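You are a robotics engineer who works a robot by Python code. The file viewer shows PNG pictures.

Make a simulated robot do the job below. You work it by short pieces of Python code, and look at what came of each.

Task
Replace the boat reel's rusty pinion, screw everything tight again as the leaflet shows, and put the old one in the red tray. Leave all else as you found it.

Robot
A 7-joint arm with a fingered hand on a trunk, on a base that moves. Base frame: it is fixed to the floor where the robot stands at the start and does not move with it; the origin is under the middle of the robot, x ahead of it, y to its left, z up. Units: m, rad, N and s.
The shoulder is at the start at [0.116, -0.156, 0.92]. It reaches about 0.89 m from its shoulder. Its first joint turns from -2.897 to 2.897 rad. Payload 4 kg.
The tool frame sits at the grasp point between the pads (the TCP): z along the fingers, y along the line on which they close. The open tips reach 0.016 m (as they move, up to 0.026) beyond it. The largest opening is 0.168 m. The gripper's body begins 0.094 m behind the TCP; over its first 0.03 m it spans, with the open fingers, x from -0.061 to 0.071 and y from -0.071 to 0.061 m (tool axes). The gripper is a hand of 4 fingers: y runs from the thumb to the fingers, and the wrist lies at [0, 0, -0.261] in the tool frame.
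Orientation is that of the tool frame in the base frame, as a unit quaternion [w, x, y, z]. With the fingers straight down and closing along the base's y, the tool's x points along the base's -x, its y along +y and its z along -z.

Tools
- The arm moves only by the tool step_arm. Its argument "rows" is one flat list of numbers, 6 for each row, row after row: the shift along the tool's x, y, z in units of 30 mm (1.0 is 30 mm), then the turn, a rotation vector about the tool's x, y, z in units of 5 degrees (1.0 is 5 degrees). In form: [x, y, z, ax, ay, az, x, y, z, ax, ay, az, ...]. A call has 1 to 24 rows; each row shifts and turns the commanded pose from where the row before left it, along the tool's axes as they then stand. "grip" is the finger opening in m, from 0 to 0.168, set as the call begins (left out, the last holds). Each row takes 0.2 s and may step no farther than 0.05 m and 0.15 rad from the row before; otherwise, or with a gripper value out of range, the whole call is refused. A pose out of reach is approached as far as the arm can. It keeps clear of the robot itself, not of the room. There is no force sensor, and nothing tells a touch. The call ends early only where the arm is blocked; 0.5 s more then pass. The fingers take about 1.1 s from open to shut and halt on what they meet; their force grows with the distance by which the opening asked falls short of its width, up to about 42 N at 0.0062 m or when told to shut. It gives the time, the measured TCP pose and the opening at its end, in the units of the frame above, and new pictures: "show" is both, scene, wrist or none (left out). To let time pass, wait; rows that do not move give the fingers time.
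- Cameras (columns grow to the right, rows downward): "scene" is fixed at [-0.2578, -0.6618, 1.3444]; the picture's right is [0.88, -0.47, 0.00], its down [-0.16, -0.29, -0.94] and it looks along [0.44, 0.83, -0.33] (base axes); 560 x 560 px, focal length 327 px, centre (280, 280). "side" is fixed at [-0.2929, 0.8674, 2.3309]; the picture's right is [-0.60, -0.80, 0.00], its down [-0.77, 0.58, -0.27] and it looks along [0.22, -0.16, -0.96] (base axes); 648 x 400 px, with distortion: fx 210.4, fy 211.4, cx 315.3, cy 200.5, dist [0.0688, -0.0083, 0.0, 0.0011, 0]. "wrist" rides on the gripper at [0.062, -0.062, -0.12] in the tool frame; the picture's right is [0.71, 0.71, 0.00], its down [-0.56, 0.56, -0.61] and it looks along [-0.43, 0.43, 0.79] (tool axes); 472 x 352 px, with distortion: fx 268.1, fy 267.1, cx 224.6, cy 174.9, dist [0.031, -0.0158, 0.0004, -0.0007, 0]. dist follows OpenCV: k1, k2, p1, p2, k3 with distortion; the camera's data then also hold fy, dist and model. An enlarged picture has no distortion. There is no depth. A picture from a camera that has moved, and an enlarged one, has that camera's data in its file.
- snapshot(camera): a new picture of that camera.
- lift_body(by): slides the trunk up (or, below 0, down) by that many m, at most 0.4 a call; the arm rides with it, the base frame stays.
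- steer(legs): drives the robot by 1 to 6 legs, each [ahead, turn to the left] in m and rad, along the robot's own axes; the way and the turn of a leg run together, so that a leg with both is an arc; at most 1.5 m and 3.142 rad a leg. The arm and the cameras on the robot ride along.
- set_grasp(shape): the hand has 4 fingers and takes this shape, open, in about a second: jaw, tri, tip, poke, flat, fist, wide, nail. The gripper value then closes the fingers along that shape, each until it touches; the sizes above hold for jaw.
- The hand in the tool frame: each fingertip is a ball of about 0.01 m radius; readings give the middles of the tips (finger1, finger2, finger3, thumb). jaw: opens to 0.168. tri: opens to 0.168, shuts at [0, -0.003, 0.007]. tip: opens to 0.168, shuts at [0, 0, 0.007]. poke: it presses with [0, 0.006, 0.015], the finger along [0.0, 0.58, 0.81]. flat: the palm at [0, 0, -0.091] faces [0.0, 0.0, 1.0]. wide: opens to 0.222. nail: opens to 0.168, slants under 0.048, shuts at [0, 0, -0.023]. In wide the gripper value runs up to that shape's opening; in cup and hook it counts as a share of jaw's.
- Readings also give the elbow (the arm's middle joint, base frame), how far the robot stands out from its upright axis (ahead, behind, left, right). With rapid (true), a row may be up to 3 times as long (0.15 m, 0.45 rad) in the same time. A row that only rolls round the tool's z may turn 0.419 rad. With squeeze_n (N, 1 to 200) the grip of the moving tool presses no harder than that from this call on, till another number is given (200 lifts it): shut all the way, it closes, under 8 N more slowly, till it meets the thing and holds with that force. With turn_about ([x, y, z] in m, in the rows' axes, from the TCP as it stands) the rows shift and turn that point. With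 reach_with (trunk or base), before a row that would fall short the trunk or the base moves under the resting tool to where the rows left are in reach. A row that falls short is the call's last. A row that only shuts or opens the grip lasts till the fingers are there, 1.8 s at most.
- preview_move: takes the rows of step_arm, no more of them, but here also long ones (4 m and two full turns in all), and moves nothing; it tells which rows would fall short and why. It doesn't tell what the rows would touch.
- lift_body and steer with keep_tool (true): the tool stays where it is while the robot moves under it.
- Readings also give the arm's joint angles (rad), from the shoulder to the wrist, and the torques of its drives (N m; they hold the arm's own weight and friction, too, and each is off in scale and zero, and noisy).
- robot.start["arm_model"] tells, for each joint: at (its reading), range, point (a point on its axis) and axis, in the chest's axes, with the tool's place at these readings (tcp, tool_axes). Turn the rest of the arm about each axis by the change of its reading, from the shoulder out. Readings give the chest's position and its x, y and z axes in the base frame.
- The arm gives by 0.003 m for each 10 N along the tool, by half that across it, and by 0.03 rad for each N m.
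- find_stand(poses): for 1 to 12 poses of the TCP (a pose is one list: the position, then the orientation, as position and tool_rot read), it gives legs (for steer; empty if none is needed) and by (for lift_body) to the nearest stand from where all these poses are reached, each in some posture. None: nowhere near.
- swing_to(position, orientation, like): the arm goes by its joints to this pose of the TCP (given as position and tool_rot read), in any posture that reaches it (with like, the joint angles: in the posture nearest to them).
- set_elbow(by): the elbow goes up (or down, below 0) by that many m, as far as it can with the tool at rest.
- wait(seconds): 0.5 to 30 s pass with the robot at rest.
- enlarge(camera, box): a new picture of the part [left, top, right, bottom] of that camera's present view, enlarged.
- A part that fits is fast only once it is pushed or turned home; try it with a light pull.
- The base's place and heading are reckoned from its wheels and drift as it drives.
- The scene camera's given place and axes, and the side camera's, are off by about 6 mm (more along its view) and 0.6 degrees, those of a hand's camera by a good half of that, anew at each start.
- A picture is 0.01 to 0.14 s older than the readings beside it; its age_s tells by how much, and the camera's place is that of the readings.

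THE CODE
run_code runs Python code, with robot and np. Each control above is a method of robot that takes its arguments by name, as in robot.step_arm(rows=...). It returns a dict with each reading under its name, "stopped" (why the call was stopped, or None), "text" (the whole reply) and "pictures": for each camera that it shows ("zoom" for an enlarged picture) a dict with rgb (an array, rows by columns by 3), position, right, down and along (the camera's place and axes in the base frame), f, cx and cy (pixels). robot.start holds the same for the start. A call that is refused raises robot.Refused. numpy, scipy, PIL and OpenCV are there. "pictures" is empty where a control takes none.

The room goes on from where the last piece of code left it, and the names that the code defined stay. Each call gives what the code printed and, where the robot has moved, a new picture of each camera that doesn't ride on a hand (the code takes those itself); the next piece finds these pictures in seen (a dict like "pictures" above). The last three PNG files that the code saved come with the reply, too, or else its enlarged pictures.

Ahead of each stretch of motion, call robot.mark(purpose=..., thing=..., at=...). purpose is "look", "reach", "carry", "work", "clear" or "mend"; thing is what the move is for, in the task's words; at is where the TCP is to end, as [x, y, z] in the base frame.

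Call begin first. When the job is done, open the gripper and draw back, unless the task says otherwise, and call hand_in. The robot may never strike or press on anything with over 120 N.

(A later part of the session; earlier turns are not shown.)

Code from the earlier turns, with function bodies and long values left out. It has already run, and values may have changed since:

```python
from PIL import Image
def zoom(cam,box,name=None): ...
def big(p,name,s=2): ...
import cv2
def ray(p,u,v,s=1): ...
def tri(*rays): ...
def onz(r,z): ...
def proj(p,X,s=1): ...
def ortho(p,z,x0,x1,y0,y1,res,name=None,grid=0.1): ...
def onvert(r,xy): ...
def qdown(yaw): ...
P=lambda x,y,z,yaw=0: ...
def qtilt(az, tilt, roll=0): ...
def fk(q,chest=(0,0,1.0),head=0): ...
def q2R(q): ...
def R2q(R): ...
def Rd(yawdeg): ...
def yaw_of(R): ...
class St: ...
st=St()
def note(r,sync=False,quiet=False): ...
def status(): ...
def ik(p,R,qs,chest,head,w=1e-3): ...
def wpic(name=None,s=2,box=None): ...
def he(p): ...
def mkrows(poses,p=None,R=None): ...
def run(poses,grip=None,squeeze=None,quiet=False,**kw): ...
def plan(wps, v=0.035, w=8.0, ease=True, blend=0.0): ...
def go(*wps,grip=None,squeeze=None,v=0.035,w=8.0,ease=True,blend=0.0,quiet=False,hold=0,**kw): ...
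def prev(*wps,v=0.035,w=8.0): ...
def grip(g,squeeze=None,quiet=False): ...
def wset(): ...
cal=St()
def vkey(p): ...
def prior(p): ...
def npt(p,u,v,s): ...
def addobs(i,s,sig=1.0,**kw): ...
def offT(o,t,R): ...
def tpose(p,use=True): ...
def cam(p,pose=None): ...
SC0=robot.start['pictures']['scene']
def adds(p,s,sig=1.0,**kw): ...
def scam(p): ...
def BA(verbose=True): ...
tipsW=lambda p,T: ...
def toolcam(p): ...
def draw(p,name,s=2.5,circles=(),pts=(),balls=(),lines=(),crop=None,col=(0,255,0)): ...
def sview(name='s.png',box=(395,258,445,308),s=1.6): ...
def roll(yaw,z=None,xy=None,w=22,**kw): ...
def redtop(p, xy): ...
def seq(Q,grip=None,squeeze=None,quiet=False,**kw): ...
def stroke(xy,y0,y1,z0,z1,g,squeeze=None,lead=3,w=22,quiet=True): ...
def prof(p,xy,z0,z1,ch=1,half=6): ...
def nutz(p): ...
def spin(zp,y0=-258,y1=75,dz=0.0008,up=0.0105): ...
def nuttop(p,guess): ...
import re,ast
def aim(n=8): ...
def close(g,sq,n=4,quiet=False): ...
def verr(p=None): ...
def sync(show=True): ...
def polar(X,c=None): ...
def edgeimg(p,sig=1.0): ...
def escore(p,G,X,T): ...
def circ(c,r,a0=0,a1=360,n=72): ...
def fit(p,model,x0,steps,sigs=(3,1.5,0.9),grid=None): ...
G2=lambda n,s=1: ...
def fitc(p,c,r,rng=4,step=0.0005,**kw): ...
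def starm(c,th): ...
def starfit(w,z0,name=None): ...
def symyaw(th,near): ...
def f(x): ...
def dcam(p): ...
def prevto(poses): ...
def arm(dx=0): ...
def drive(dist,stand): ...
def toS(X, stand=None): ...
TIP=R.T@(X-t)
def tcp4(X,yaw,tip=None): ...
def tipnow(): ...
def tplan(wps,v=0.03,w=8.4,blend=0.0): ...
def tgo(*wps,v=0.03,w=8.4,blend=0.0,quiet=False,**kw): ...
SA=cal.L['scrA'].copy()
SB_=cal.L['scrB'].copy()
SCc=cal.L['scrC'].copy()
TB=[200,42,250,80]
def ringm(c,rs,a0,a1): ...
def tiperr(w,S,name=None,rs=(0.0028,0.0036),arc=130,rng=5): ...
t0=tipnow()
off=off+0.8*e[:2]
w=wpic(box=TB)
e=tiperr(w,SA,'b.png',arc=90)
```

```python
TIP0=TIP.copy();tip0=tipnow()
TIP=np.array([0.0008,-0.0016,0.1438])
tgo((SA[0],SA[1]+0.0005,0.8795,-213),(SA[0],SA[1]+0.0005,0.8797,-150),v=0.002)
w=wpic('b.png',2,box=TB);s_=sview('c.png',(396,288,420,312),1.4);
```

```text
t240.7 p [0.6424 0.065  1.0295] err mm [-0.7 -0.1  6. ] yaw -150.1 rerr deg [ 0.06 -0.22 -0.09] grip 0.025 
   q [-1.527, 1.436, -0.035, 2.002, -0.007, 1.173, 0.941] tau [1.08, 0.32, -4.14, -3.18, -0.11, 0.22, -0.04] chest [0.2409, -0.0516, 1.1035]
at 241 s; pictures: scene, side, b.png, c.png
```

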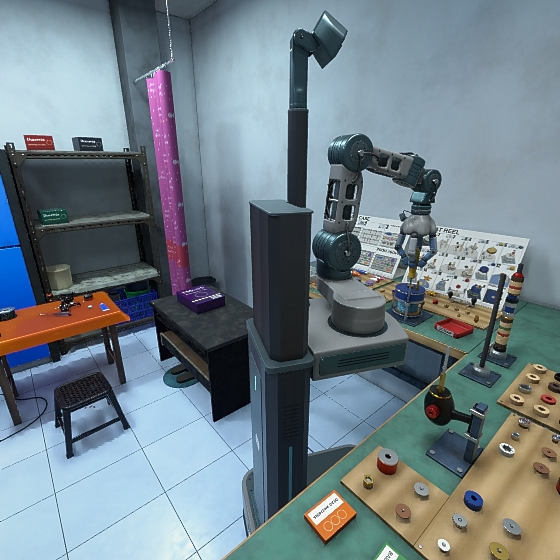

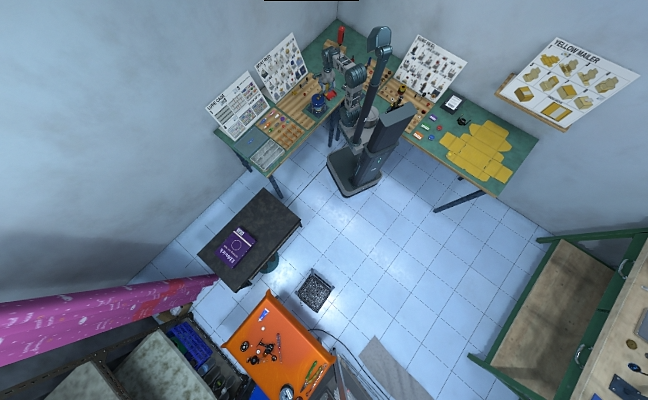

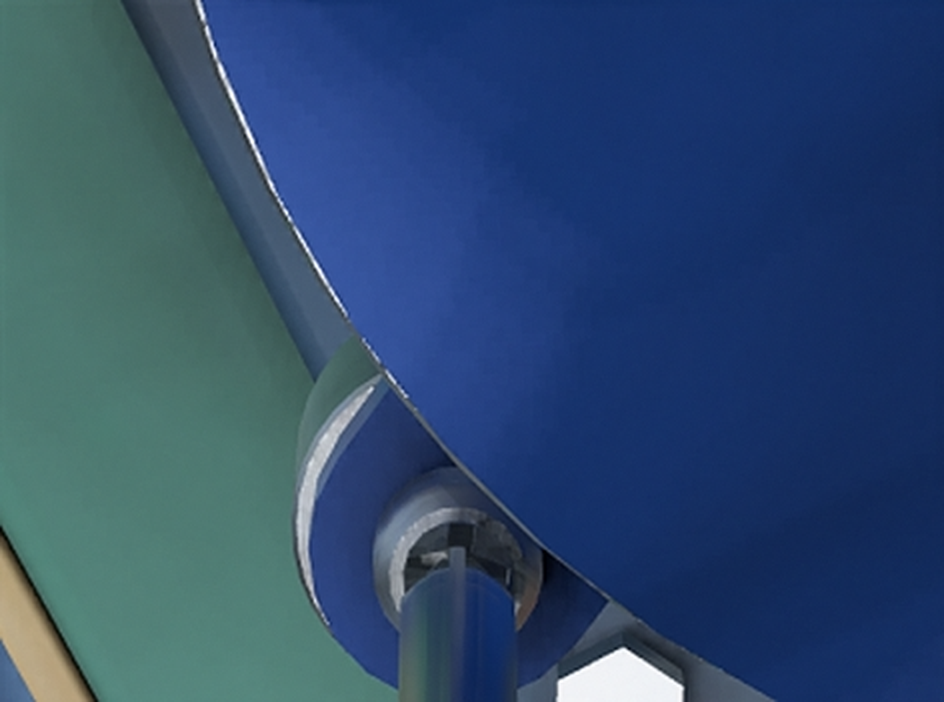

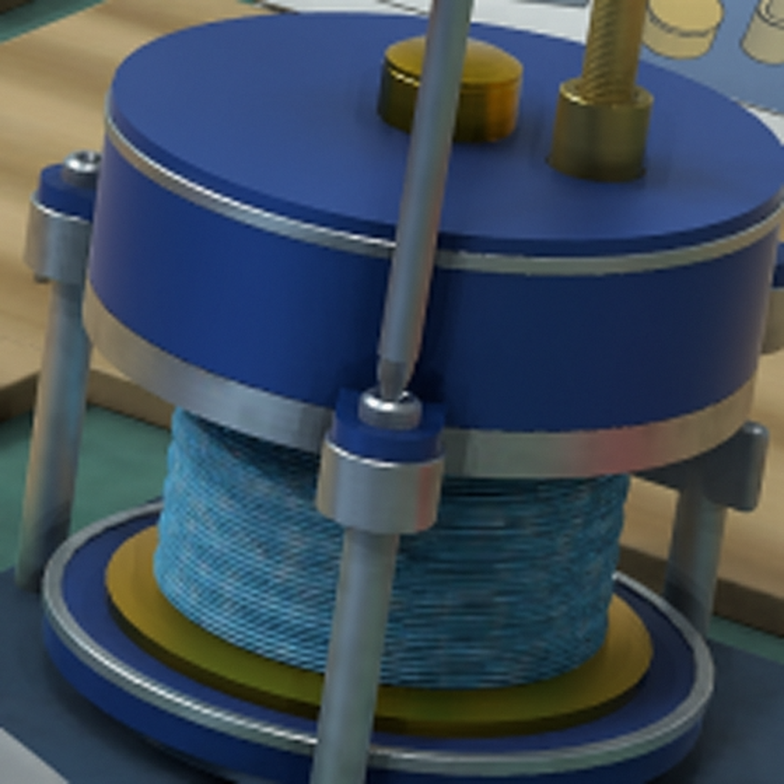

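```python
TIP=np.array([0.0,0.0,0.1438])
c=tcp4([SA[0],SA[1]+0.0004,0.8815],-150)
seq([np.r_[0.5*(st.p+c[:3]),-146],np.r_[c[:3],-138]]+[np.r_[c[:2],c[2]+0.0004*u,-138+195*u] for u in np.r_[np.arange(1,10)/9.5,1]])
w=wpic('a.png',2,box=TB);s_=sview('b.png',(396,288,420,312),1.4);
c=np.r_[st.p,st.yaw];seq([c+[0,0,d_,0] for d_ in (0.003,0.007,0.011)])
w=wpic('c.png',2,box=TB);s2=sview('d.png',(396,288,420,312),1.4);
def side(names,out,h=None):
    ims=[Image.open(n) for n in names];h=h or min(i.height for i in ims);ims=[i.resize((int(i.width*h/i.height),h),Image.LANCZOS) for i in ims]
    o=Image.new('RGB',(sum(i.width for i in ims),h));x=0
    for i in ims: o.paste(i,(x,0));x+=i.width
    import os
    for n in names: os.remove(n)
    o.save(out)
side(['a.png','b.png'],'ab.png',600);side(['c.png','d.png'],'cd.png',600)
```

```text
t243.5 p [0.6426 0.0678 1.0286] err mm [-0.4  1.   2.9] yaw 57.1 rerr deg [-0.05 -0.16  0.13] grip 0.0248 
   q [-1.585, 1.491, 0.003, 1.958, -0.002, 1.178, -2.676] tau [0.26, 0.42, -6.04, -3.89, 0.1, -0.17, 0.01] chest [0.2411, -0.0515, 1.1039]
t244.5 p [0.6421 0.0661 1.0365] err mm [-0.9 -0.7 -0.2] yaw 57.1 rerr deg [0.   0.   0.13] grip 0.0248 
   q [-1.58, 1.485, -0.01, 1.948, 0.0, 1.204, -2.677] tau [1.2, -0.1, -9.1, -7.2, 0.14, 0.06, -0.01] chest [0.2407, -0.0511, 1.1035]
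at 245 s; pictures: scene, side, ab.png, cd.png
```

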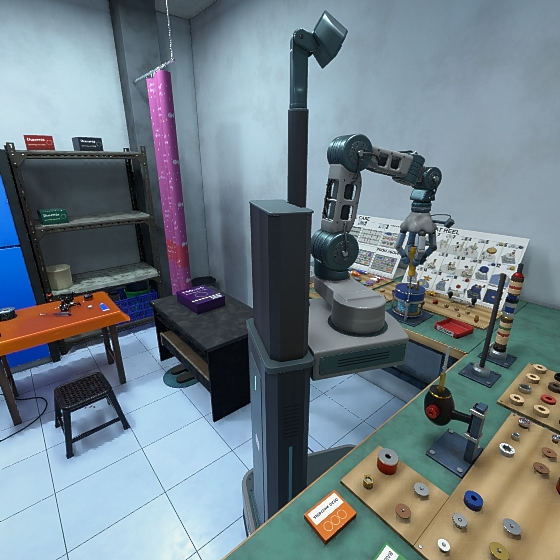

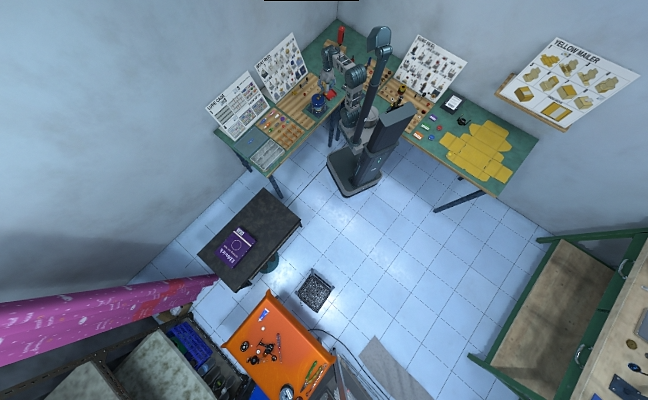

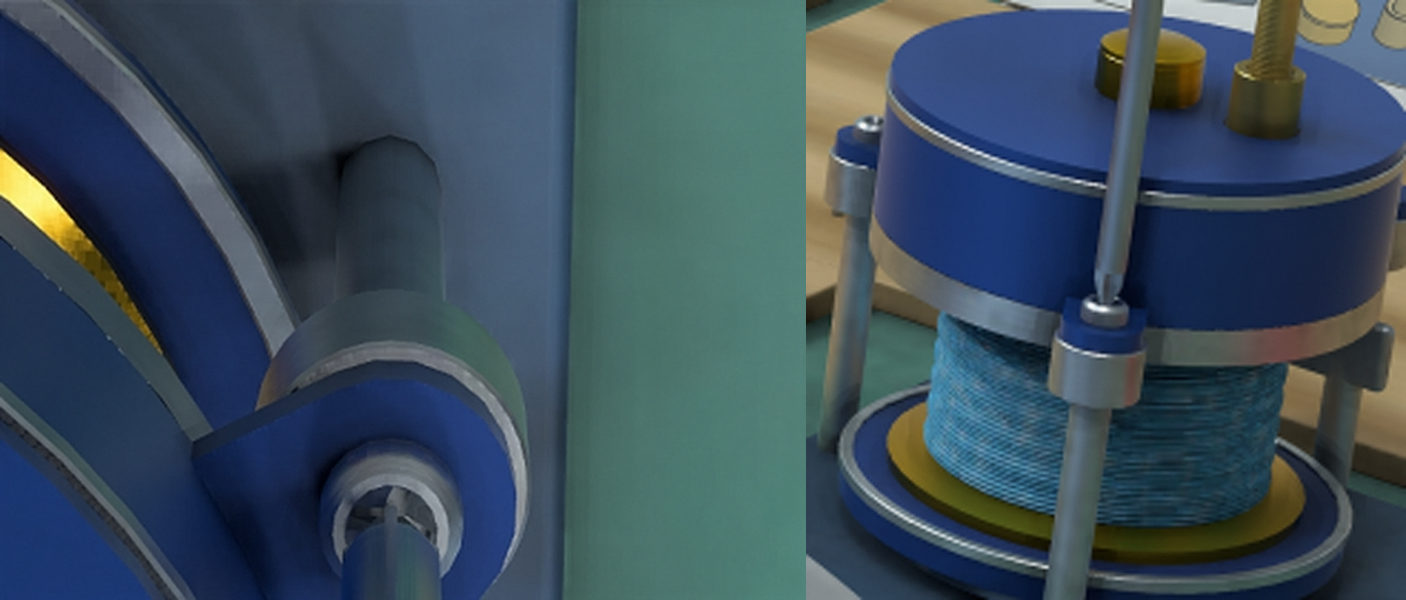

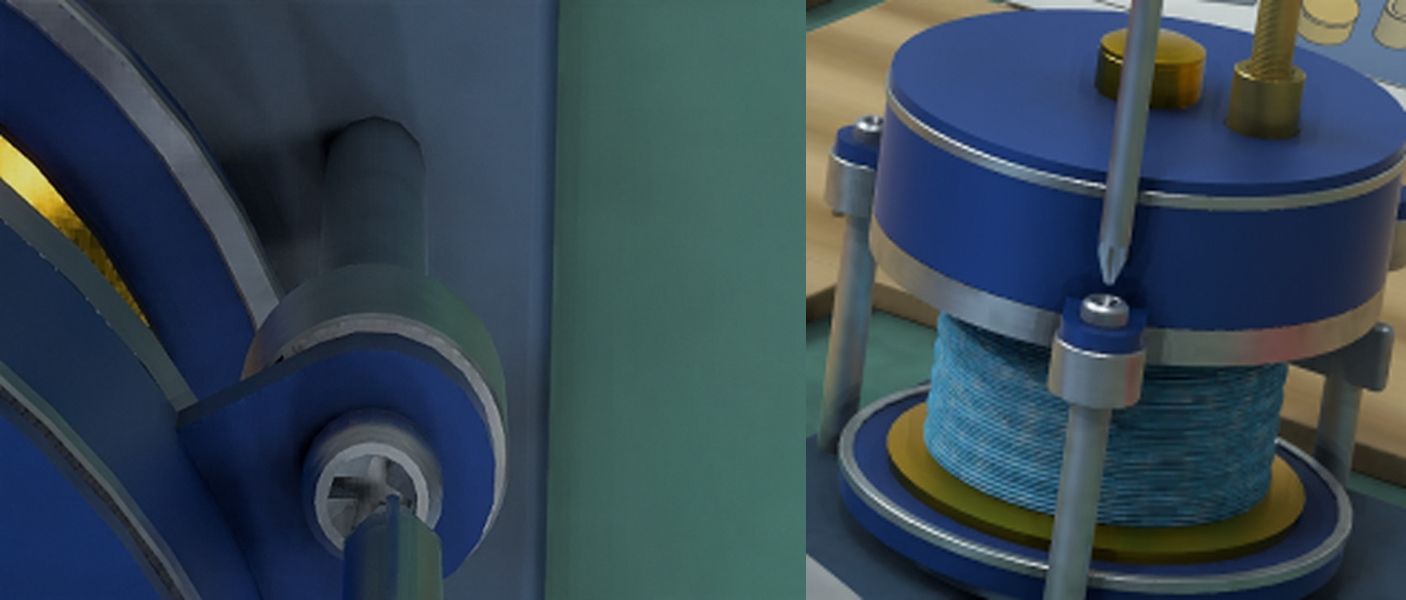

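```python
PIV=np.array([-0.0003,0.0005,0.006]);cdir=np.array([1,-1,0])/np.sqrt(2);ldir=np.array([1,1,0])/np.sqrt(2)
def tipm(t):
    ax=(PIV-t)/np.linalg.norm(PIV-t);u=np.linspace(0.0095,0.045,30)[:,None]
    X=[t+u*ax+s*0.00295*ldir for s in (-1,1)];T=[np.tile(ax,(30,1))]*2
    a,b=circ(t+0.0085*ax,0.00285,-45-75,-45+75,40);return np.concatenate(X+[a]),np.concatenate(T+[b])
def tipfit(w,name=None):
    p=toolcam(w);x,s=fit(p,lambda y:tipm(np.r_[y,TIP[2]]),TIP[:2],[0.0003,0.0003],grid=G2(6),sigs=(2,1.2,0.8));t=np.r_[x,TIP[2]]
    if name: draw(p,name,2,lines=[tipm(t)[0][60:]],pts=[t]+list(tipm(t)[0][:60:10]))
    return t,s
TB=[200,48,252,87]
print(tipfit(st.W[74],'a.png'),tipfit(st.W[71]),tipfit(w,'b.png'));side(['a.png','b.png'],'ab.png',600)
def crossang(w,c):
    p=cam(w)
    def m(y):
        X=[];T=[]
        for k in range(4):
            a=np.radians(y[0]+90*k);d_=np.array([np.cos(a),np.sin(a),0]);n=np.array([-d_[1],d_[0],0])
            for s in (-1,1): u=np.linspace(0.0012,0.0026,6)[:,None];X.append(c+u*d_+s*0.0007*n-np.c_[0*u,0*u,(0.0028-u)*0.7]);T.append(np.tile(d_,(6,1)))
        return np.concatenate(X),np.concatenate(T)
    x,s=fit(p,m,[0.],[3.],grid=[(a,) for a in range(30)],sigs=(1.5,1));return x[0]%90
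roll(-213,w=23.5,quiet=True)
w=wpic(box=TB);TIP,s=tipfit(w);print(TIP,s);e=tiperr(w,SA+[0,0,0.0005],'c.png',arc=110);print(crossang(w,tpose(w)[0]+tpose(w)[1]@TIP+e));status()
```

```text
(array([ 0.0003, -0.0025,  0.1438]), np.float64(0.7415829723984575)) (array([ 0.0005, -0.0034,  0.1438]), np.float64(0.6251780741317283)) (array([ 0.0012, -0.0007,  0.1438]), np.float64(0.4857886061071345))
[ 0.002  -0.0012  0.1438] 0.9227838714397671
target - tip mm [-1.56  0.25 -4.43] score 1.46
83.859375
t247.6 p [0.6429 0.0673 1.0364] err mm [-0.1  0.5 -0.3] yaw 146.9 rerr deg [-0.11  0.03 -0.1 ] grip 0.0248 
   q [-1.517, 1.41, -0.051, 1.993, 0.009, 1.197, 2.044] tau [1.16, -0.13, -8.21, -7.41, -0.09, 0.02, -0.01] chest [0.2407, -0.0512, 1.1035]
at 248 s; pictures: scene, side, ab.png, c.png
```

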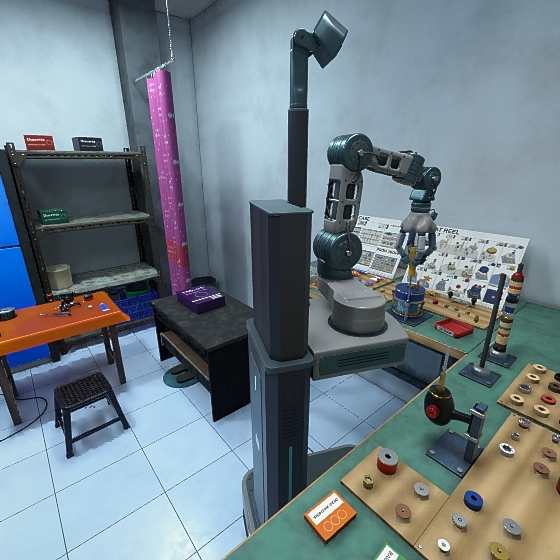

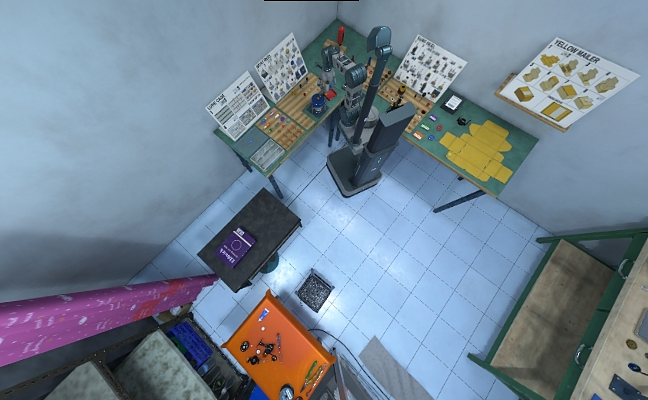

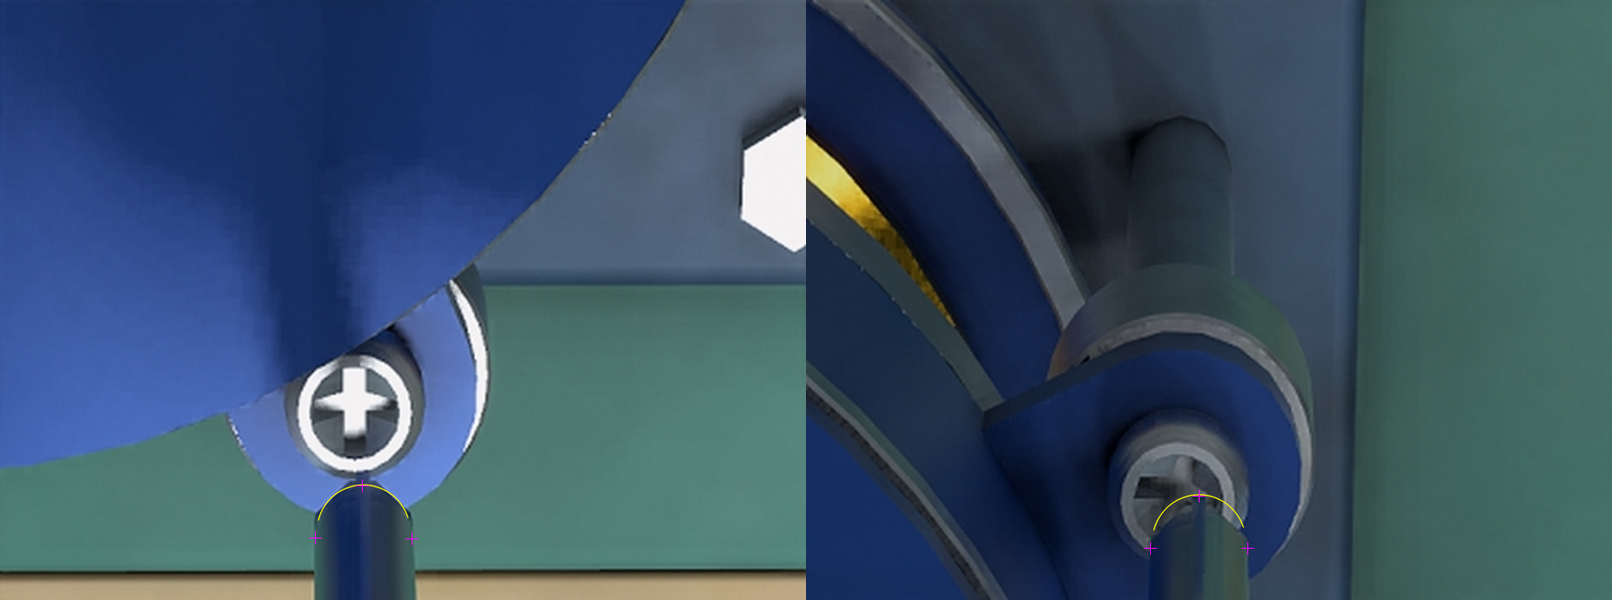

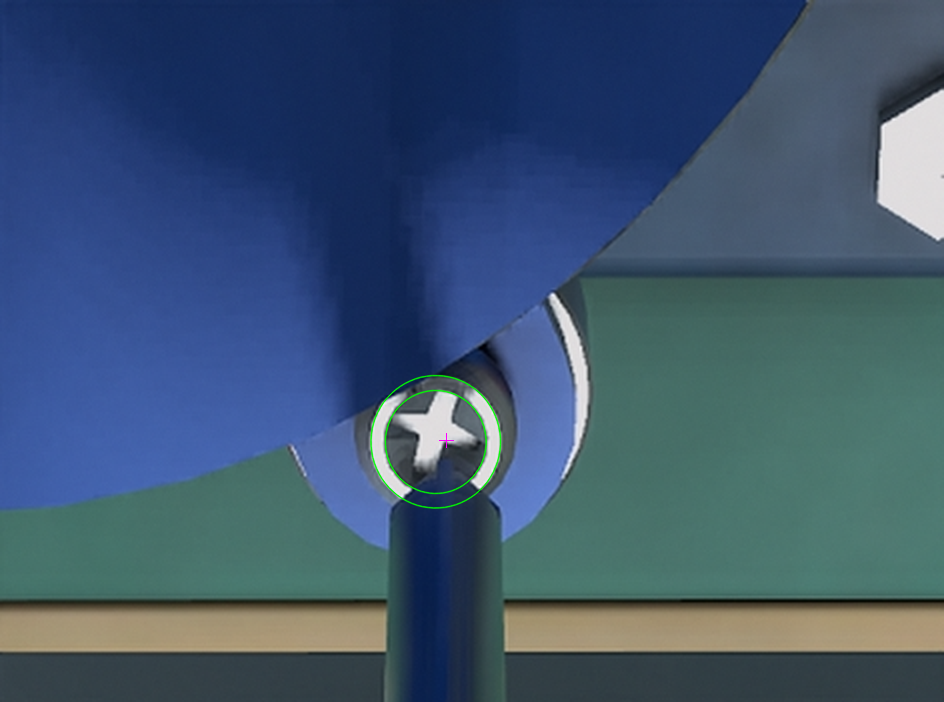

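```python
TIP=np.array([0.0008,0.0,0.1438])
def crop(p,X,half,out=260):
    u=proj(p,X);sc=np.linalg.norm(proj(p,np.array(X)+half*np.array(p['right']))-u)
    M=np.array([[sc*2/out,0,u[0]-sc],[0,sc*2/out,u[1]-sc]]);return cv2.warpAffine(p['rgb'],M,(out,out),flags=cv2.INTER_CUBIC|cv2.WARP_INVERSE_MAP)
def sbox(X,h=12):
    u=proj(scam(SC0),X);return [int(u[0]-h),int(u[1]-h),int(u[0]+h),int(u[1]+h)]
def scrop(X,half=0.014,out=260): return crop(scam(zoom('scene',sbox(X))),X,half,out)
def wcrop(w,half=0.011,out=260): return crop(toolcam(w),TIP+[0,0,0.002],half,out)
def montage(ims,name,cols=4):
    rows=[np.concatenate(ims[i:i+cols]+[np.zeros_like(ims[0])]*(cols-len(ims[i:i+cols]) if len(ims)>cols else 0),1) for i in range(0,len(ims),cols)]
    Image.fromarray(np.concatenate(rows,0)).save(name)
def ylim():
    a,b=ast.literal_eval(re.search(r'joints allow.*: (\[.*\])',st.r['text']).group(1));return st.yaw-np.degrees(a),st.yaw-np.degrees(b)
def dstroke(S,e,y0,y1,press=0.0058,dz=0.0005,hover=0.0048):
    # from hover: seat the bit at yaw y0, turn to y1, lift again
    t=tipnow();xy=t[:2]+0.85*e[:2];sy=st.yaw
    n=max(1,int(np.ceil(abs(y0-sy)/8.4)))
    Q=[tcp4([*(t[:2]+(xy-t[:2])*(i+1)/n),t[2]-0.001*(i+1)/n],sy+(y0-sy)*(i+1)/n) for i in range(n)]
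    Q+=[tcp4([*xy,z],y0) for z in (S[2]+0.001,S[2]-0.002)]
    c=tcp4([*S[:2],S[2]-press],y0,TIP*[0,0,1]);Q+=[np.r_[0.5*(Q[-1][:2]+c[:2]),c[2],y0],np.r_[c[:3],y0+np.sign(y1-y0)*6]]
    m=int(np.ceil((abs(y1-y0)-6)/22));wt=np.ones(m+1);wt[0]=wt[-1]=0.5;u=np.cumsum(wt)/wt.sum();ys=y0+np.sign(y1-y0)*6
    Q+=[np.r_[c[:2],c[2]+dz*a,ys+(y1-ys)*a] for a in u]
    seq(Q,quiet=True);err=np.array(st.r['position'])-st.p;tau=st.r['joint torques'];wp=wpic(box=TB)
    if hover is not None:
        c=np.r_[st.p,st.yaw];seq([c+[0,0,(press+hover)*a,0] for a in (0.3,0.65,1)],quiet=True)
    print('  stroke %.0f..%.0f err'%(y0,y1),np.round(err*1e3,1),'tau',tau[2:4],tau[6]);return wp
def aligned(cr,lo): 
    y=(cr-45)%90;return y+90*np.ceil((lo-y)/90)
S=SA+[0,0,0.0005];ims=[]
e=np.array([-0.0003,0.0005,0]);y0=aligned(84,-256)
for k in range(2):
    wp=dstroke(S,e,y0,y0+280 if y0+280<=76 else 76);S=S+[0,0,0.0005]
    w=wpic(box=TB);ims+=[wcrop(wp),wcrop(w),scrop(SA+[0,0,0.003])]
    if k==0:
        y0=aligned(st.yaw+45-10,-256);roll(y0,w=23.5,quiet=True);w=wpic(box=TB);e=tiperr(w,S,arc=110);cr=crossang(w,tpose(w)[0]+tpose(w)[1]@TIP+e);y0=aligned(cr,y0-45);print('cross',cr,y0);ims.append(wcrop(w))
montage(ims,'m.png')
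```

```text
stroke -231..49 err [0.  0.2 4.2] tau [-4.01, -3.81] 0.05
target - tip mm [ 0.29  1.15 -3.37] score 1.41
cross 58.125 -256.875
  stroke -257..23 err [-0.2 -0.2  4. ] tau [-3.03, -3.24] -0.01
at 263 s; pictures: scene, side, m.png
```

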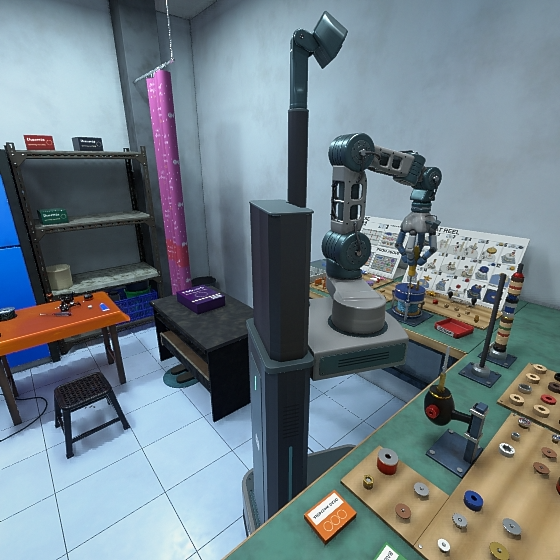

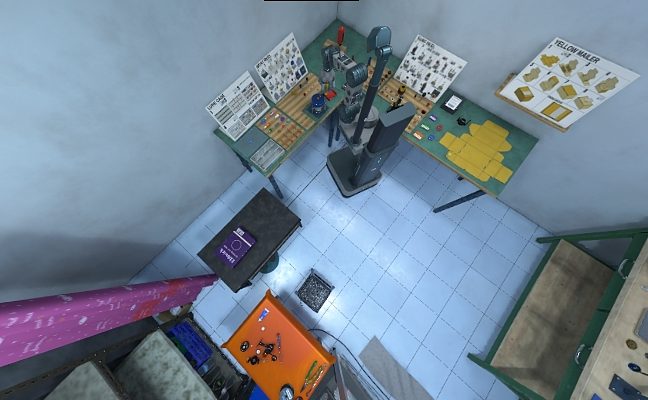

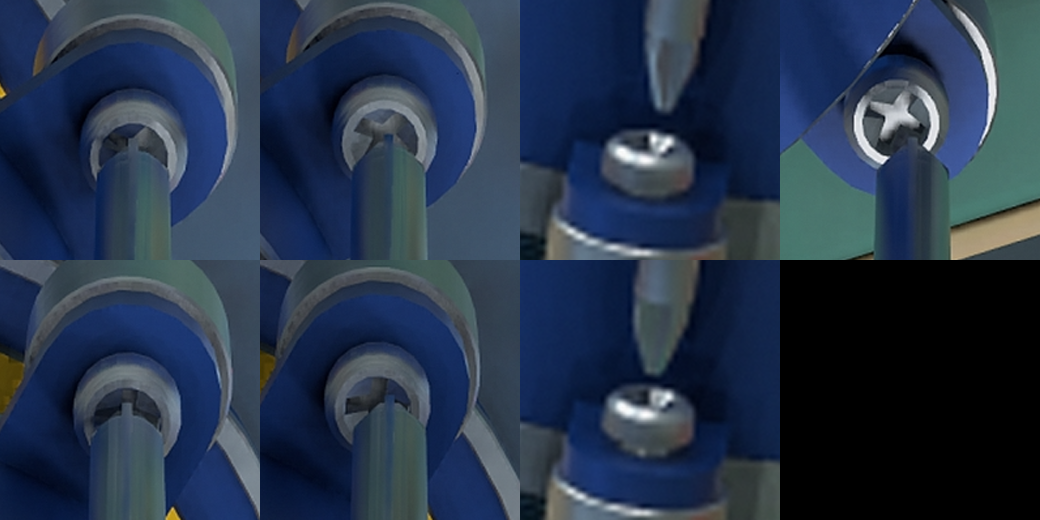

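```python
def headz(X):
    p=scam(zoom('scene',sbox(X)));zs,v=prof(p,X[:2]+np.array([-0.6,0.8])*0.002,X[2]-0.008,X[2]+0.012,half=4)
    m=(v[:,0]/v[:,2]>0.62)&(v[:,0]>45);idx=np.where(m)[0]
    segs=[s for s in np.split(idx,np.where(np.diff(idx)>60)[0]+1) if len(s)>100]
    return [(round(zs[s[0]]*1e3,1),round(zs[s[-1]]*1e3,1)) for s in segs]
print(headz(SA))
ims=[]
for k in range(2):
    roll(-255,w=23.5,quiet=True);sync(False);w=wpic(box=TB);e=tiperr(w,S,arc=110)
    wp=dstroke(S,e,-255,75,press=0.005,dz=0.00065,hover=0.0062);S=S+[0,0,0.00065]
    w2=wpic(box=TB);ims+=[wcrop(w),wcrop(wp),wcrop(w2),scrop(SA+[0,0,0.005])];print(headz(SA))
montage(ims,'m.png');status()
```

```text
[(np.float64(883.1), np.float64(890.1)), (np.float64(896.4), np.float64(899.2))]
target - tip mm [ 0.15  2.4  -5.05] score 1.34
  stroke -255..75 err [ 1.9 -0.8  3.8] tau [-5.0, -5.36] 0.06
[(np.float64(883.1), np.float64(890.4))]
target - tip mm [ 0.09 -0.24 -5.87] score 1.52
  stroke -255..75 err [0.2 0.3 1.4] tau [-5.42, -5.34] 0.06
[(np.float64(882.9), np.float64(890.7))]
t281.6 p [0.6407 0.0665 1.0396] err mm [-2.3  0.1 -0.4] yaw 75.0 rerr deg [ 0.05 -0.25  0.05] grip 0.0256 
   q [-1.293, 1.159, -0.19, 2.126, -0.002, 1.203, -2.946] tau [0.87, -0.03, -6.46, -7.12, -0.01, -0.09, 0.02] chest [0.2412, -0.0501, 1.1041]
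at 282 s; pictures: scene, side, m.png
```

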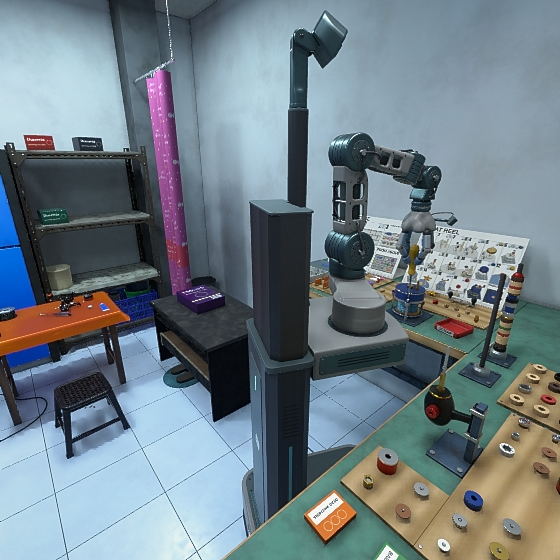

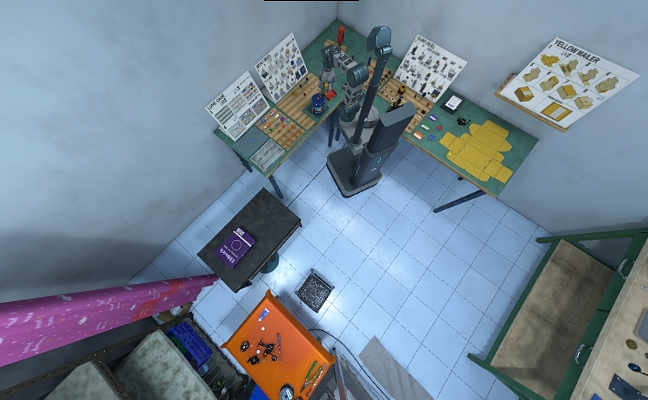

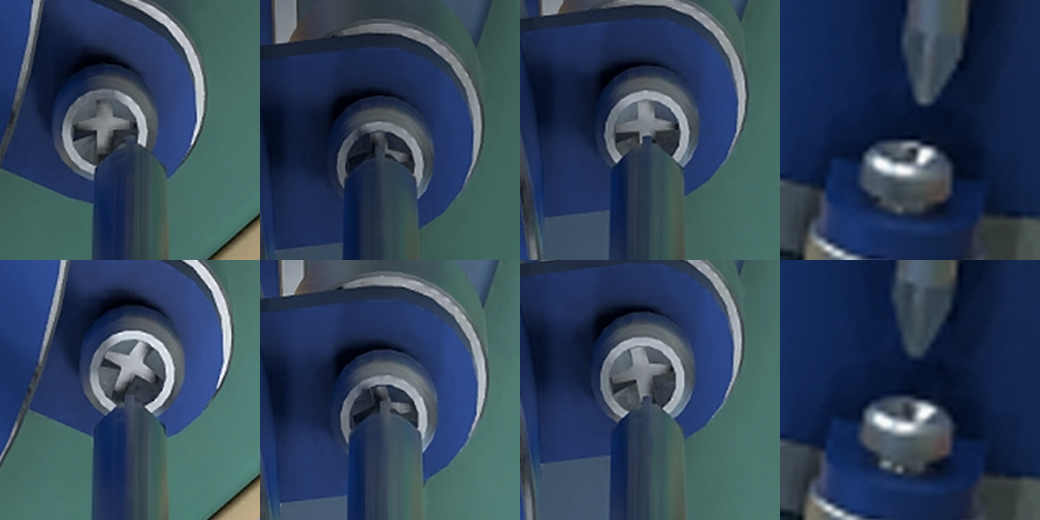

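```python
S=SA+[0,0,0.0024];ims=[];hz=890.7
for k in range(3):
    roll(-255,w=23.5,quiet=True);sync(False);w=wpic(box=TB);e=tiperr(w,S,arc=110)
    wp=dstroke(S,e,-255,72,press=0.0058,dz=0.0006,hover=0.006)
    w2=wpic(box=TB);ims+=[wcrop(w),wcrop(wp),wcrop(w2),scrop(SA+[0,0,0.006])];h=headz(SA+[0,0,0.002]);print(h)
    d_=h[0][1]-hz;hz=h[0][1];S=S+[0,0,d_*1e-3]
    if d_<0.2 or d_>1.5: break
montage(ims,'m.png');status()
```

```text
target - tip mm [ 0.37  0.34 -6.11] score 1.50
  stroke -255..72 err [-0.3  0.2  3.3] tau [-2.94, -4.34] 0.02
[(np.float64(882.8), np.float64(891.4))]
target - tip mm [ 0.04  1.06 -4.46] score 1.51
  stroke -255..72 err [1.6 0.8 4.6] tau [-3.09, -4.51] 0.01
[(np.float64(885.3), np.float64(891.4))]
t300.7 p [0.6448 0.0653 1.0401] err mm [ 1.8 -1.1 -0.6] yaw 72.2 rerr deg [-0.12 -0.23  0.18] grip 0.0257 
   q [-0.993, 0.749, -0.346, 2.258, 0.0, 1.225, -2.787] tau [0.53, -0.01, -4.87, -7.28, 0.1, 0.0, 0.0] chest [0.2412, -0.0502, 1.1042]
at 301 s; pictures: scene, side, m.png
```

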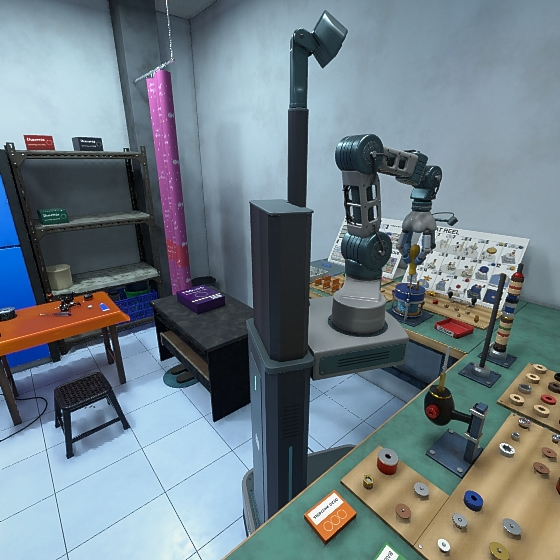

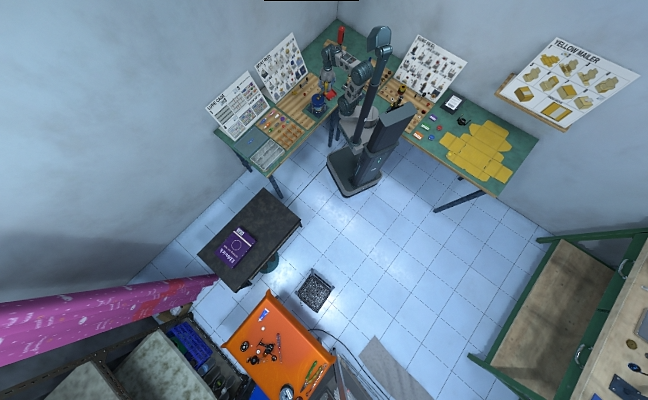

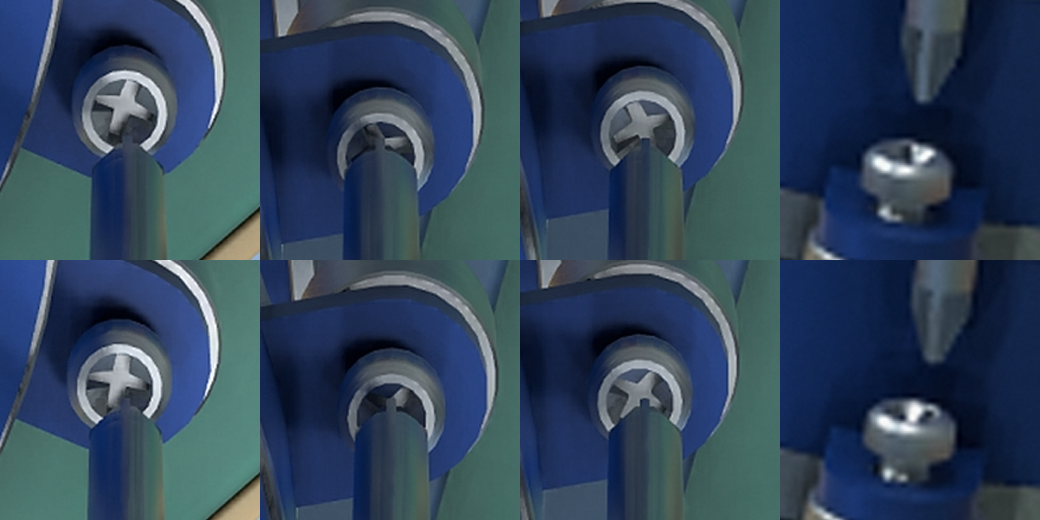

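```python
robot.mark(purpose='reach',thing="second cover screw, with the driver's tip",at=list(tcp4(SB_,-240)[:3]))
tgo((SA[0]-0.002,SA[1],0.926,55),(0.655,0.125,0.932,25),(SB_[0]-0.001,SB_[1]+0.001,0.926,-5),(SB_[0],SB_[1]+0.0005,0.902,-25),v=0.02,blend=0.4);sync();print(ylim())
w=wpic(box=[165,0,285,90]);draw(cam(w),'a.png',1.6,circles=[(SB_,0.0036)],pts=[tpose(w)[0]+tpose(w)[1]@TIP]);print(w['id'])
lo,hi=ylim();roll(lo+8,w=23.5);print(ylim())
w=wpic(box=TB);e=tiperr(w,SB_,arc=150);montage([wcrop(w,0.014),scrop(SB_+[0,0,0.006])],'m.png');print(headz(SB_))
```

```text
t303.8 p [0.6802 0.1653 1.0448] err mm [ 0.4  0.7 -1. ] yaw -24.7 rerr deg [-0.09  0.14  0.29] grip 0.0257 
   q [-1.323, 0.871, 0.002, 1.909, 0.0, 1.234, -0.89] tau [0.7, -0.4, -9.24, -7.56, 0.16, 0.15, -0.04] chest [0.2412, -0.0511, 1.1048]
aim - record mm [-0.5 -0.2 -0.6]
(np.float64(-245.0157933302361), np.float64(105.0041237151838))
98
t306.6 p [0.681  0.1651 1.0451] err mm [ 1.7  0.7 -0.1] yaw 123.3 rerr deg [-0.1   0.05  0.3 ] grip 0.0257 
   q [-1.548, 1.154, 0.122, 1.763, 0.007, 1.257, 2.747] tau [1.42, 0.05, -11.23, -7.19, 0.06, -0.07, -0.02] chest [0.2408, -0.0512, 1.1046]
(np.float64(-247.0425547450255), np.float64(102.97736230039439))
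target - tip mm [ -1.7   -0.35 -14.02] score 1.69
[(np.float64(882.0), np.float64(899.2))]
at 307 s; pictures: scene, side, a.png, m.png
```

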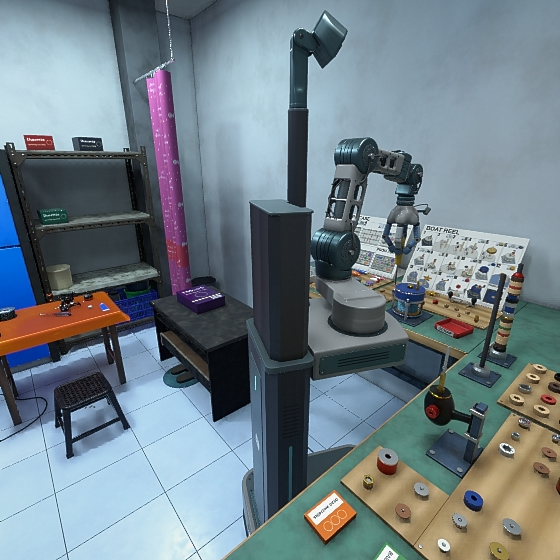

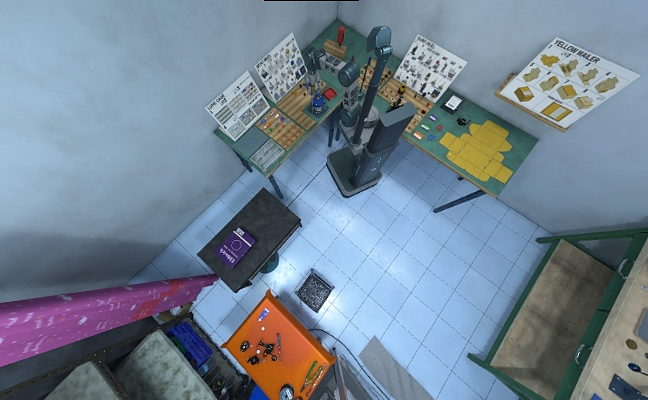

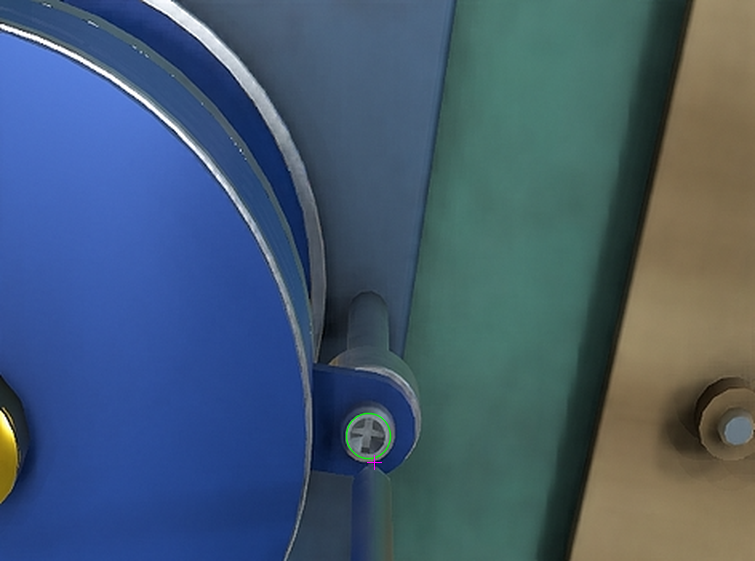

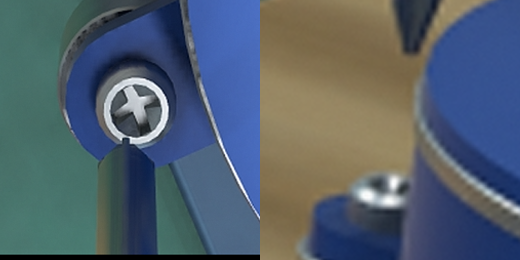

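```python
import inspect
status()
print(SA,SB_,SCc,TIP)
```

```text
t306.6 p [0.681  0.1651 1.0451] err mm [ 1.7  0.7 -0.1] yaw 123.3 rerr deg [-0.1   0.05  0.3 ] grip 0.0257 
   q [-1.548, 1.154, 0.122, 1.763, 0.007, 1.257, 2.747] tau [1.42, 0.05, -11.23, -7.19, 0.06, -0.07, -0.02] chest [0.2408, -0.0512, 1.1046]
[0.6436 0.0662 0.8872] [0.68   0.1641 0.8872] [0.7528 0.0893 0.8872] [0.0008 0.     0.1438]
at 307 s; pictures: none, as the robot has not moved
```

```python
robot.mark(purpose='work',thing='second cover screw (unscrew)',at=[0.680,0.164,1.025])
print(st.yaw,ylim())
S=SB_.copy()
w=wpic(box=TB);e=tiperr(w,S,arc=110)
t=tipnow()
tgo((t[0]+e[0]*0.9,t[1]+e[1]*0.9,S[2]+0.005,st.yaw),v=0.005,quiet=True)
w=wpic(box=TB);e=tiperr(w,S,'a.png',arc=110)
wp=dstroke(S,e,st.yaw,st.yaw+325,press=0.0062,dz=0.0005,hover=0.006)
status()
draw(cam(wp),'b.png',2)
w=wpic(box=TB);e=tiperr(w,S+[0,0,0.0006],'c.png',arc=110)
```

```text
-237.0157933302361 (np.float64(-247.0425547450255), np.float64(102.97736230039439))
target - tip mm [ -1.67  -0.35 -14.02] score 1.70
target - tip mm [ 0.46  0.44 -3.69] score 1.39
  stroke -237..88 err [1.  0.7 3.5] tau [-5.99, -4.52] -0.01
t313.8 p [0.6799 0.1655 1.0377] err mm [0.8 1.1 0.2] yaw 88.2 rerr deg [-0.17 -0.32  0.23] grip 0.0258 
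   q [-1.145, 0.621, -0.073, 2.018, 0.005, 1.196, -2.794] tau [0.62, -0.01, -8.2, -6.65, 0.06, -0.11, 0.04] chest [0.2396, -0.0505, 1.1045]
target - tip mm [-0.08  0.6  -5.96] score 1.39
at 314 s; pictures: scene, side, a.png, b.png, c.png
```

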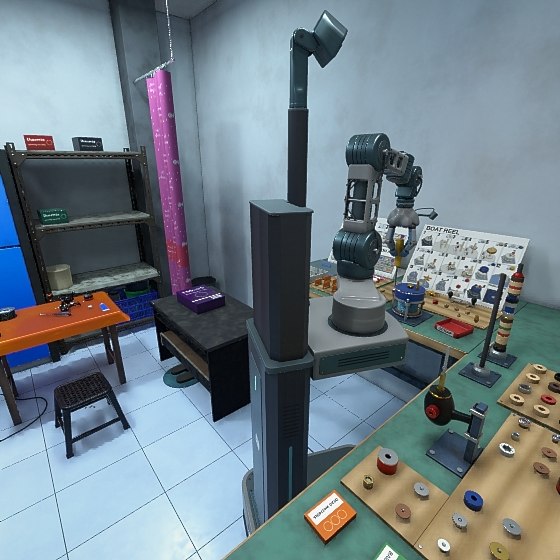

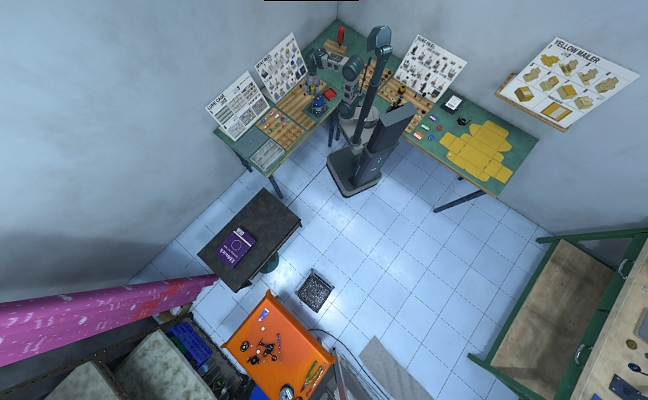

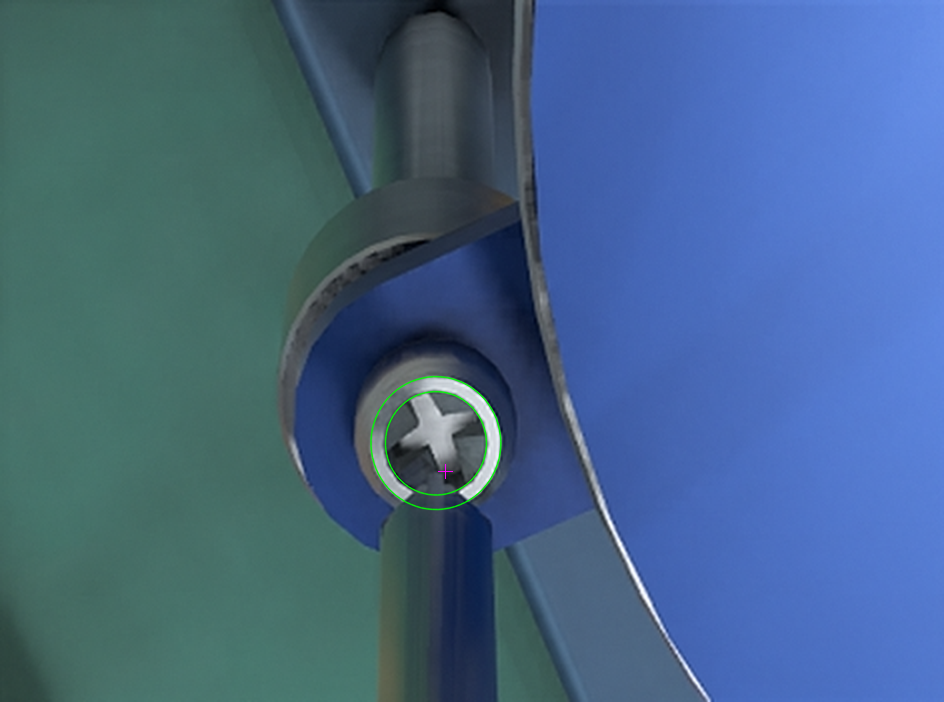

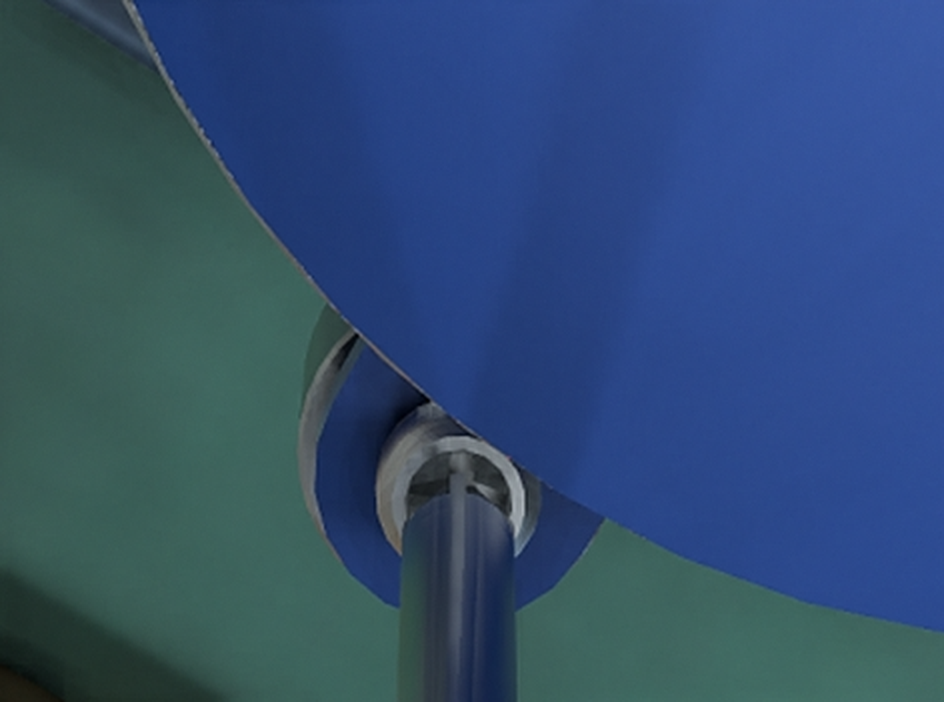

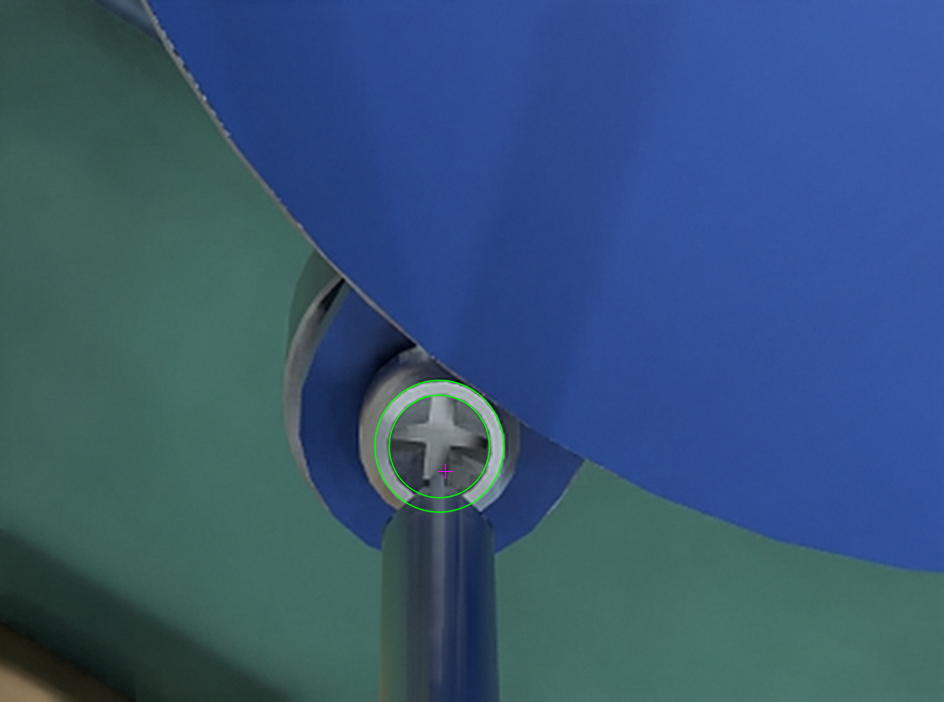

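```python
def dloop(S0,n,y0,y1,rise,k0=1,press=0.0058,show=None,hover=0.006):
    ims=[]
    for k in range(n):
        S=S0+[0,0,rise*(k+k0)]
        roll(y0,w=23.5,quiet=True);sync(False)
        w=wpic(box=TB);e=tiperr(w,S,arc=110)
        if np.hypot(*e[:2])>0.003: print('too far');break
        wp=dstroke(S,e,y0,y1,press=press,dz=rise,hover=hover)
        w2=wpic(box=TB)
        ims.append((w,wp,w2,zoom('scene',sbox(S0))))
    return ims
zB0=zoom('scene',sbox(SB_))
imsB=dloop(SB_,3,-187,88,0.00053)
print(type(zB0), zB0.keys() if hasattr(zB0,'keys') else '')
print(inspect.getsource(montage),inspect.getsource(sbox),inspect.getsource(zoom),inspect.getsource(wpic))
```

```text
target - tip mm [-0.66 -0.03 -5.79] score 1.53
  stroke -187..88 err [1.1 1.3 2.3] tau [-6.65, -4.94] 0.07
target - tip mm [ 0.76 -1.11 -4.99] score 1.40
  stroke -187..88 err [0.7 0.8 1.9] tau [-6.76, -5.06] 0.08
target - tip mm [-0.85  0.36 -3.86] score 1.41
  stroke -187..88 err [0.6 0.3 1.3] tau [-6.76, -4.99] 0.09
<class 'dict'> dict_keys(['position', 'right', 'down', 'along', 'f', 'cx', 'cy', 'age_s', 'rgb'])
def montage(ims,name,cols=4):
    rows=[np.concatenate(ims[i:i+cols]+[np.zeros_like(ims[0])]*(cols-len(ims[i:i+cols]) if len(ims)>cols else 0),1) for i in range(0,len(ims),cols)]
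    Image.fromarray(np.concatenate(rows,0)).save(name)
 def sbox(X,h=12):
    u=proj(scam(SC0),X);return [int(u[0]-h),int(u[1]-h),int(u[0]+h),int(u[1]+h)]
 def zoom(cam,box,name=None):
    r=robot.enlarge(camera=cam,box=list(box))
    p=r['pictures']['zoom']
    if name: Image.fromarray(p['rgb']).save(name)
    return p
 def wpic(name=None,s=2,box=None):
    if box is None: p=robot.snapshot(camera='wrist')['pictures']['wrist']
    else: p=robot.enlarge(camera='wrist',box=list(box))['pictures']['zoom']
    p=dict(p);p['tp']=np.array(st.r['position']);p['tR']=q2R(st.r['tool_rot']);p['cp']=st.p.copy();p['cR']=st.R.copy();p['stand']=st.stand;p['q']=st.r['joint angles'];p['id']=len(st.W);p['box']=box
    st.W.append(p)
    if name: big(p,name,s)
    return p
at 340 s; pictures: scene, side, 594_zoom.png, 596_zoom.png, 597_zoom.png
```

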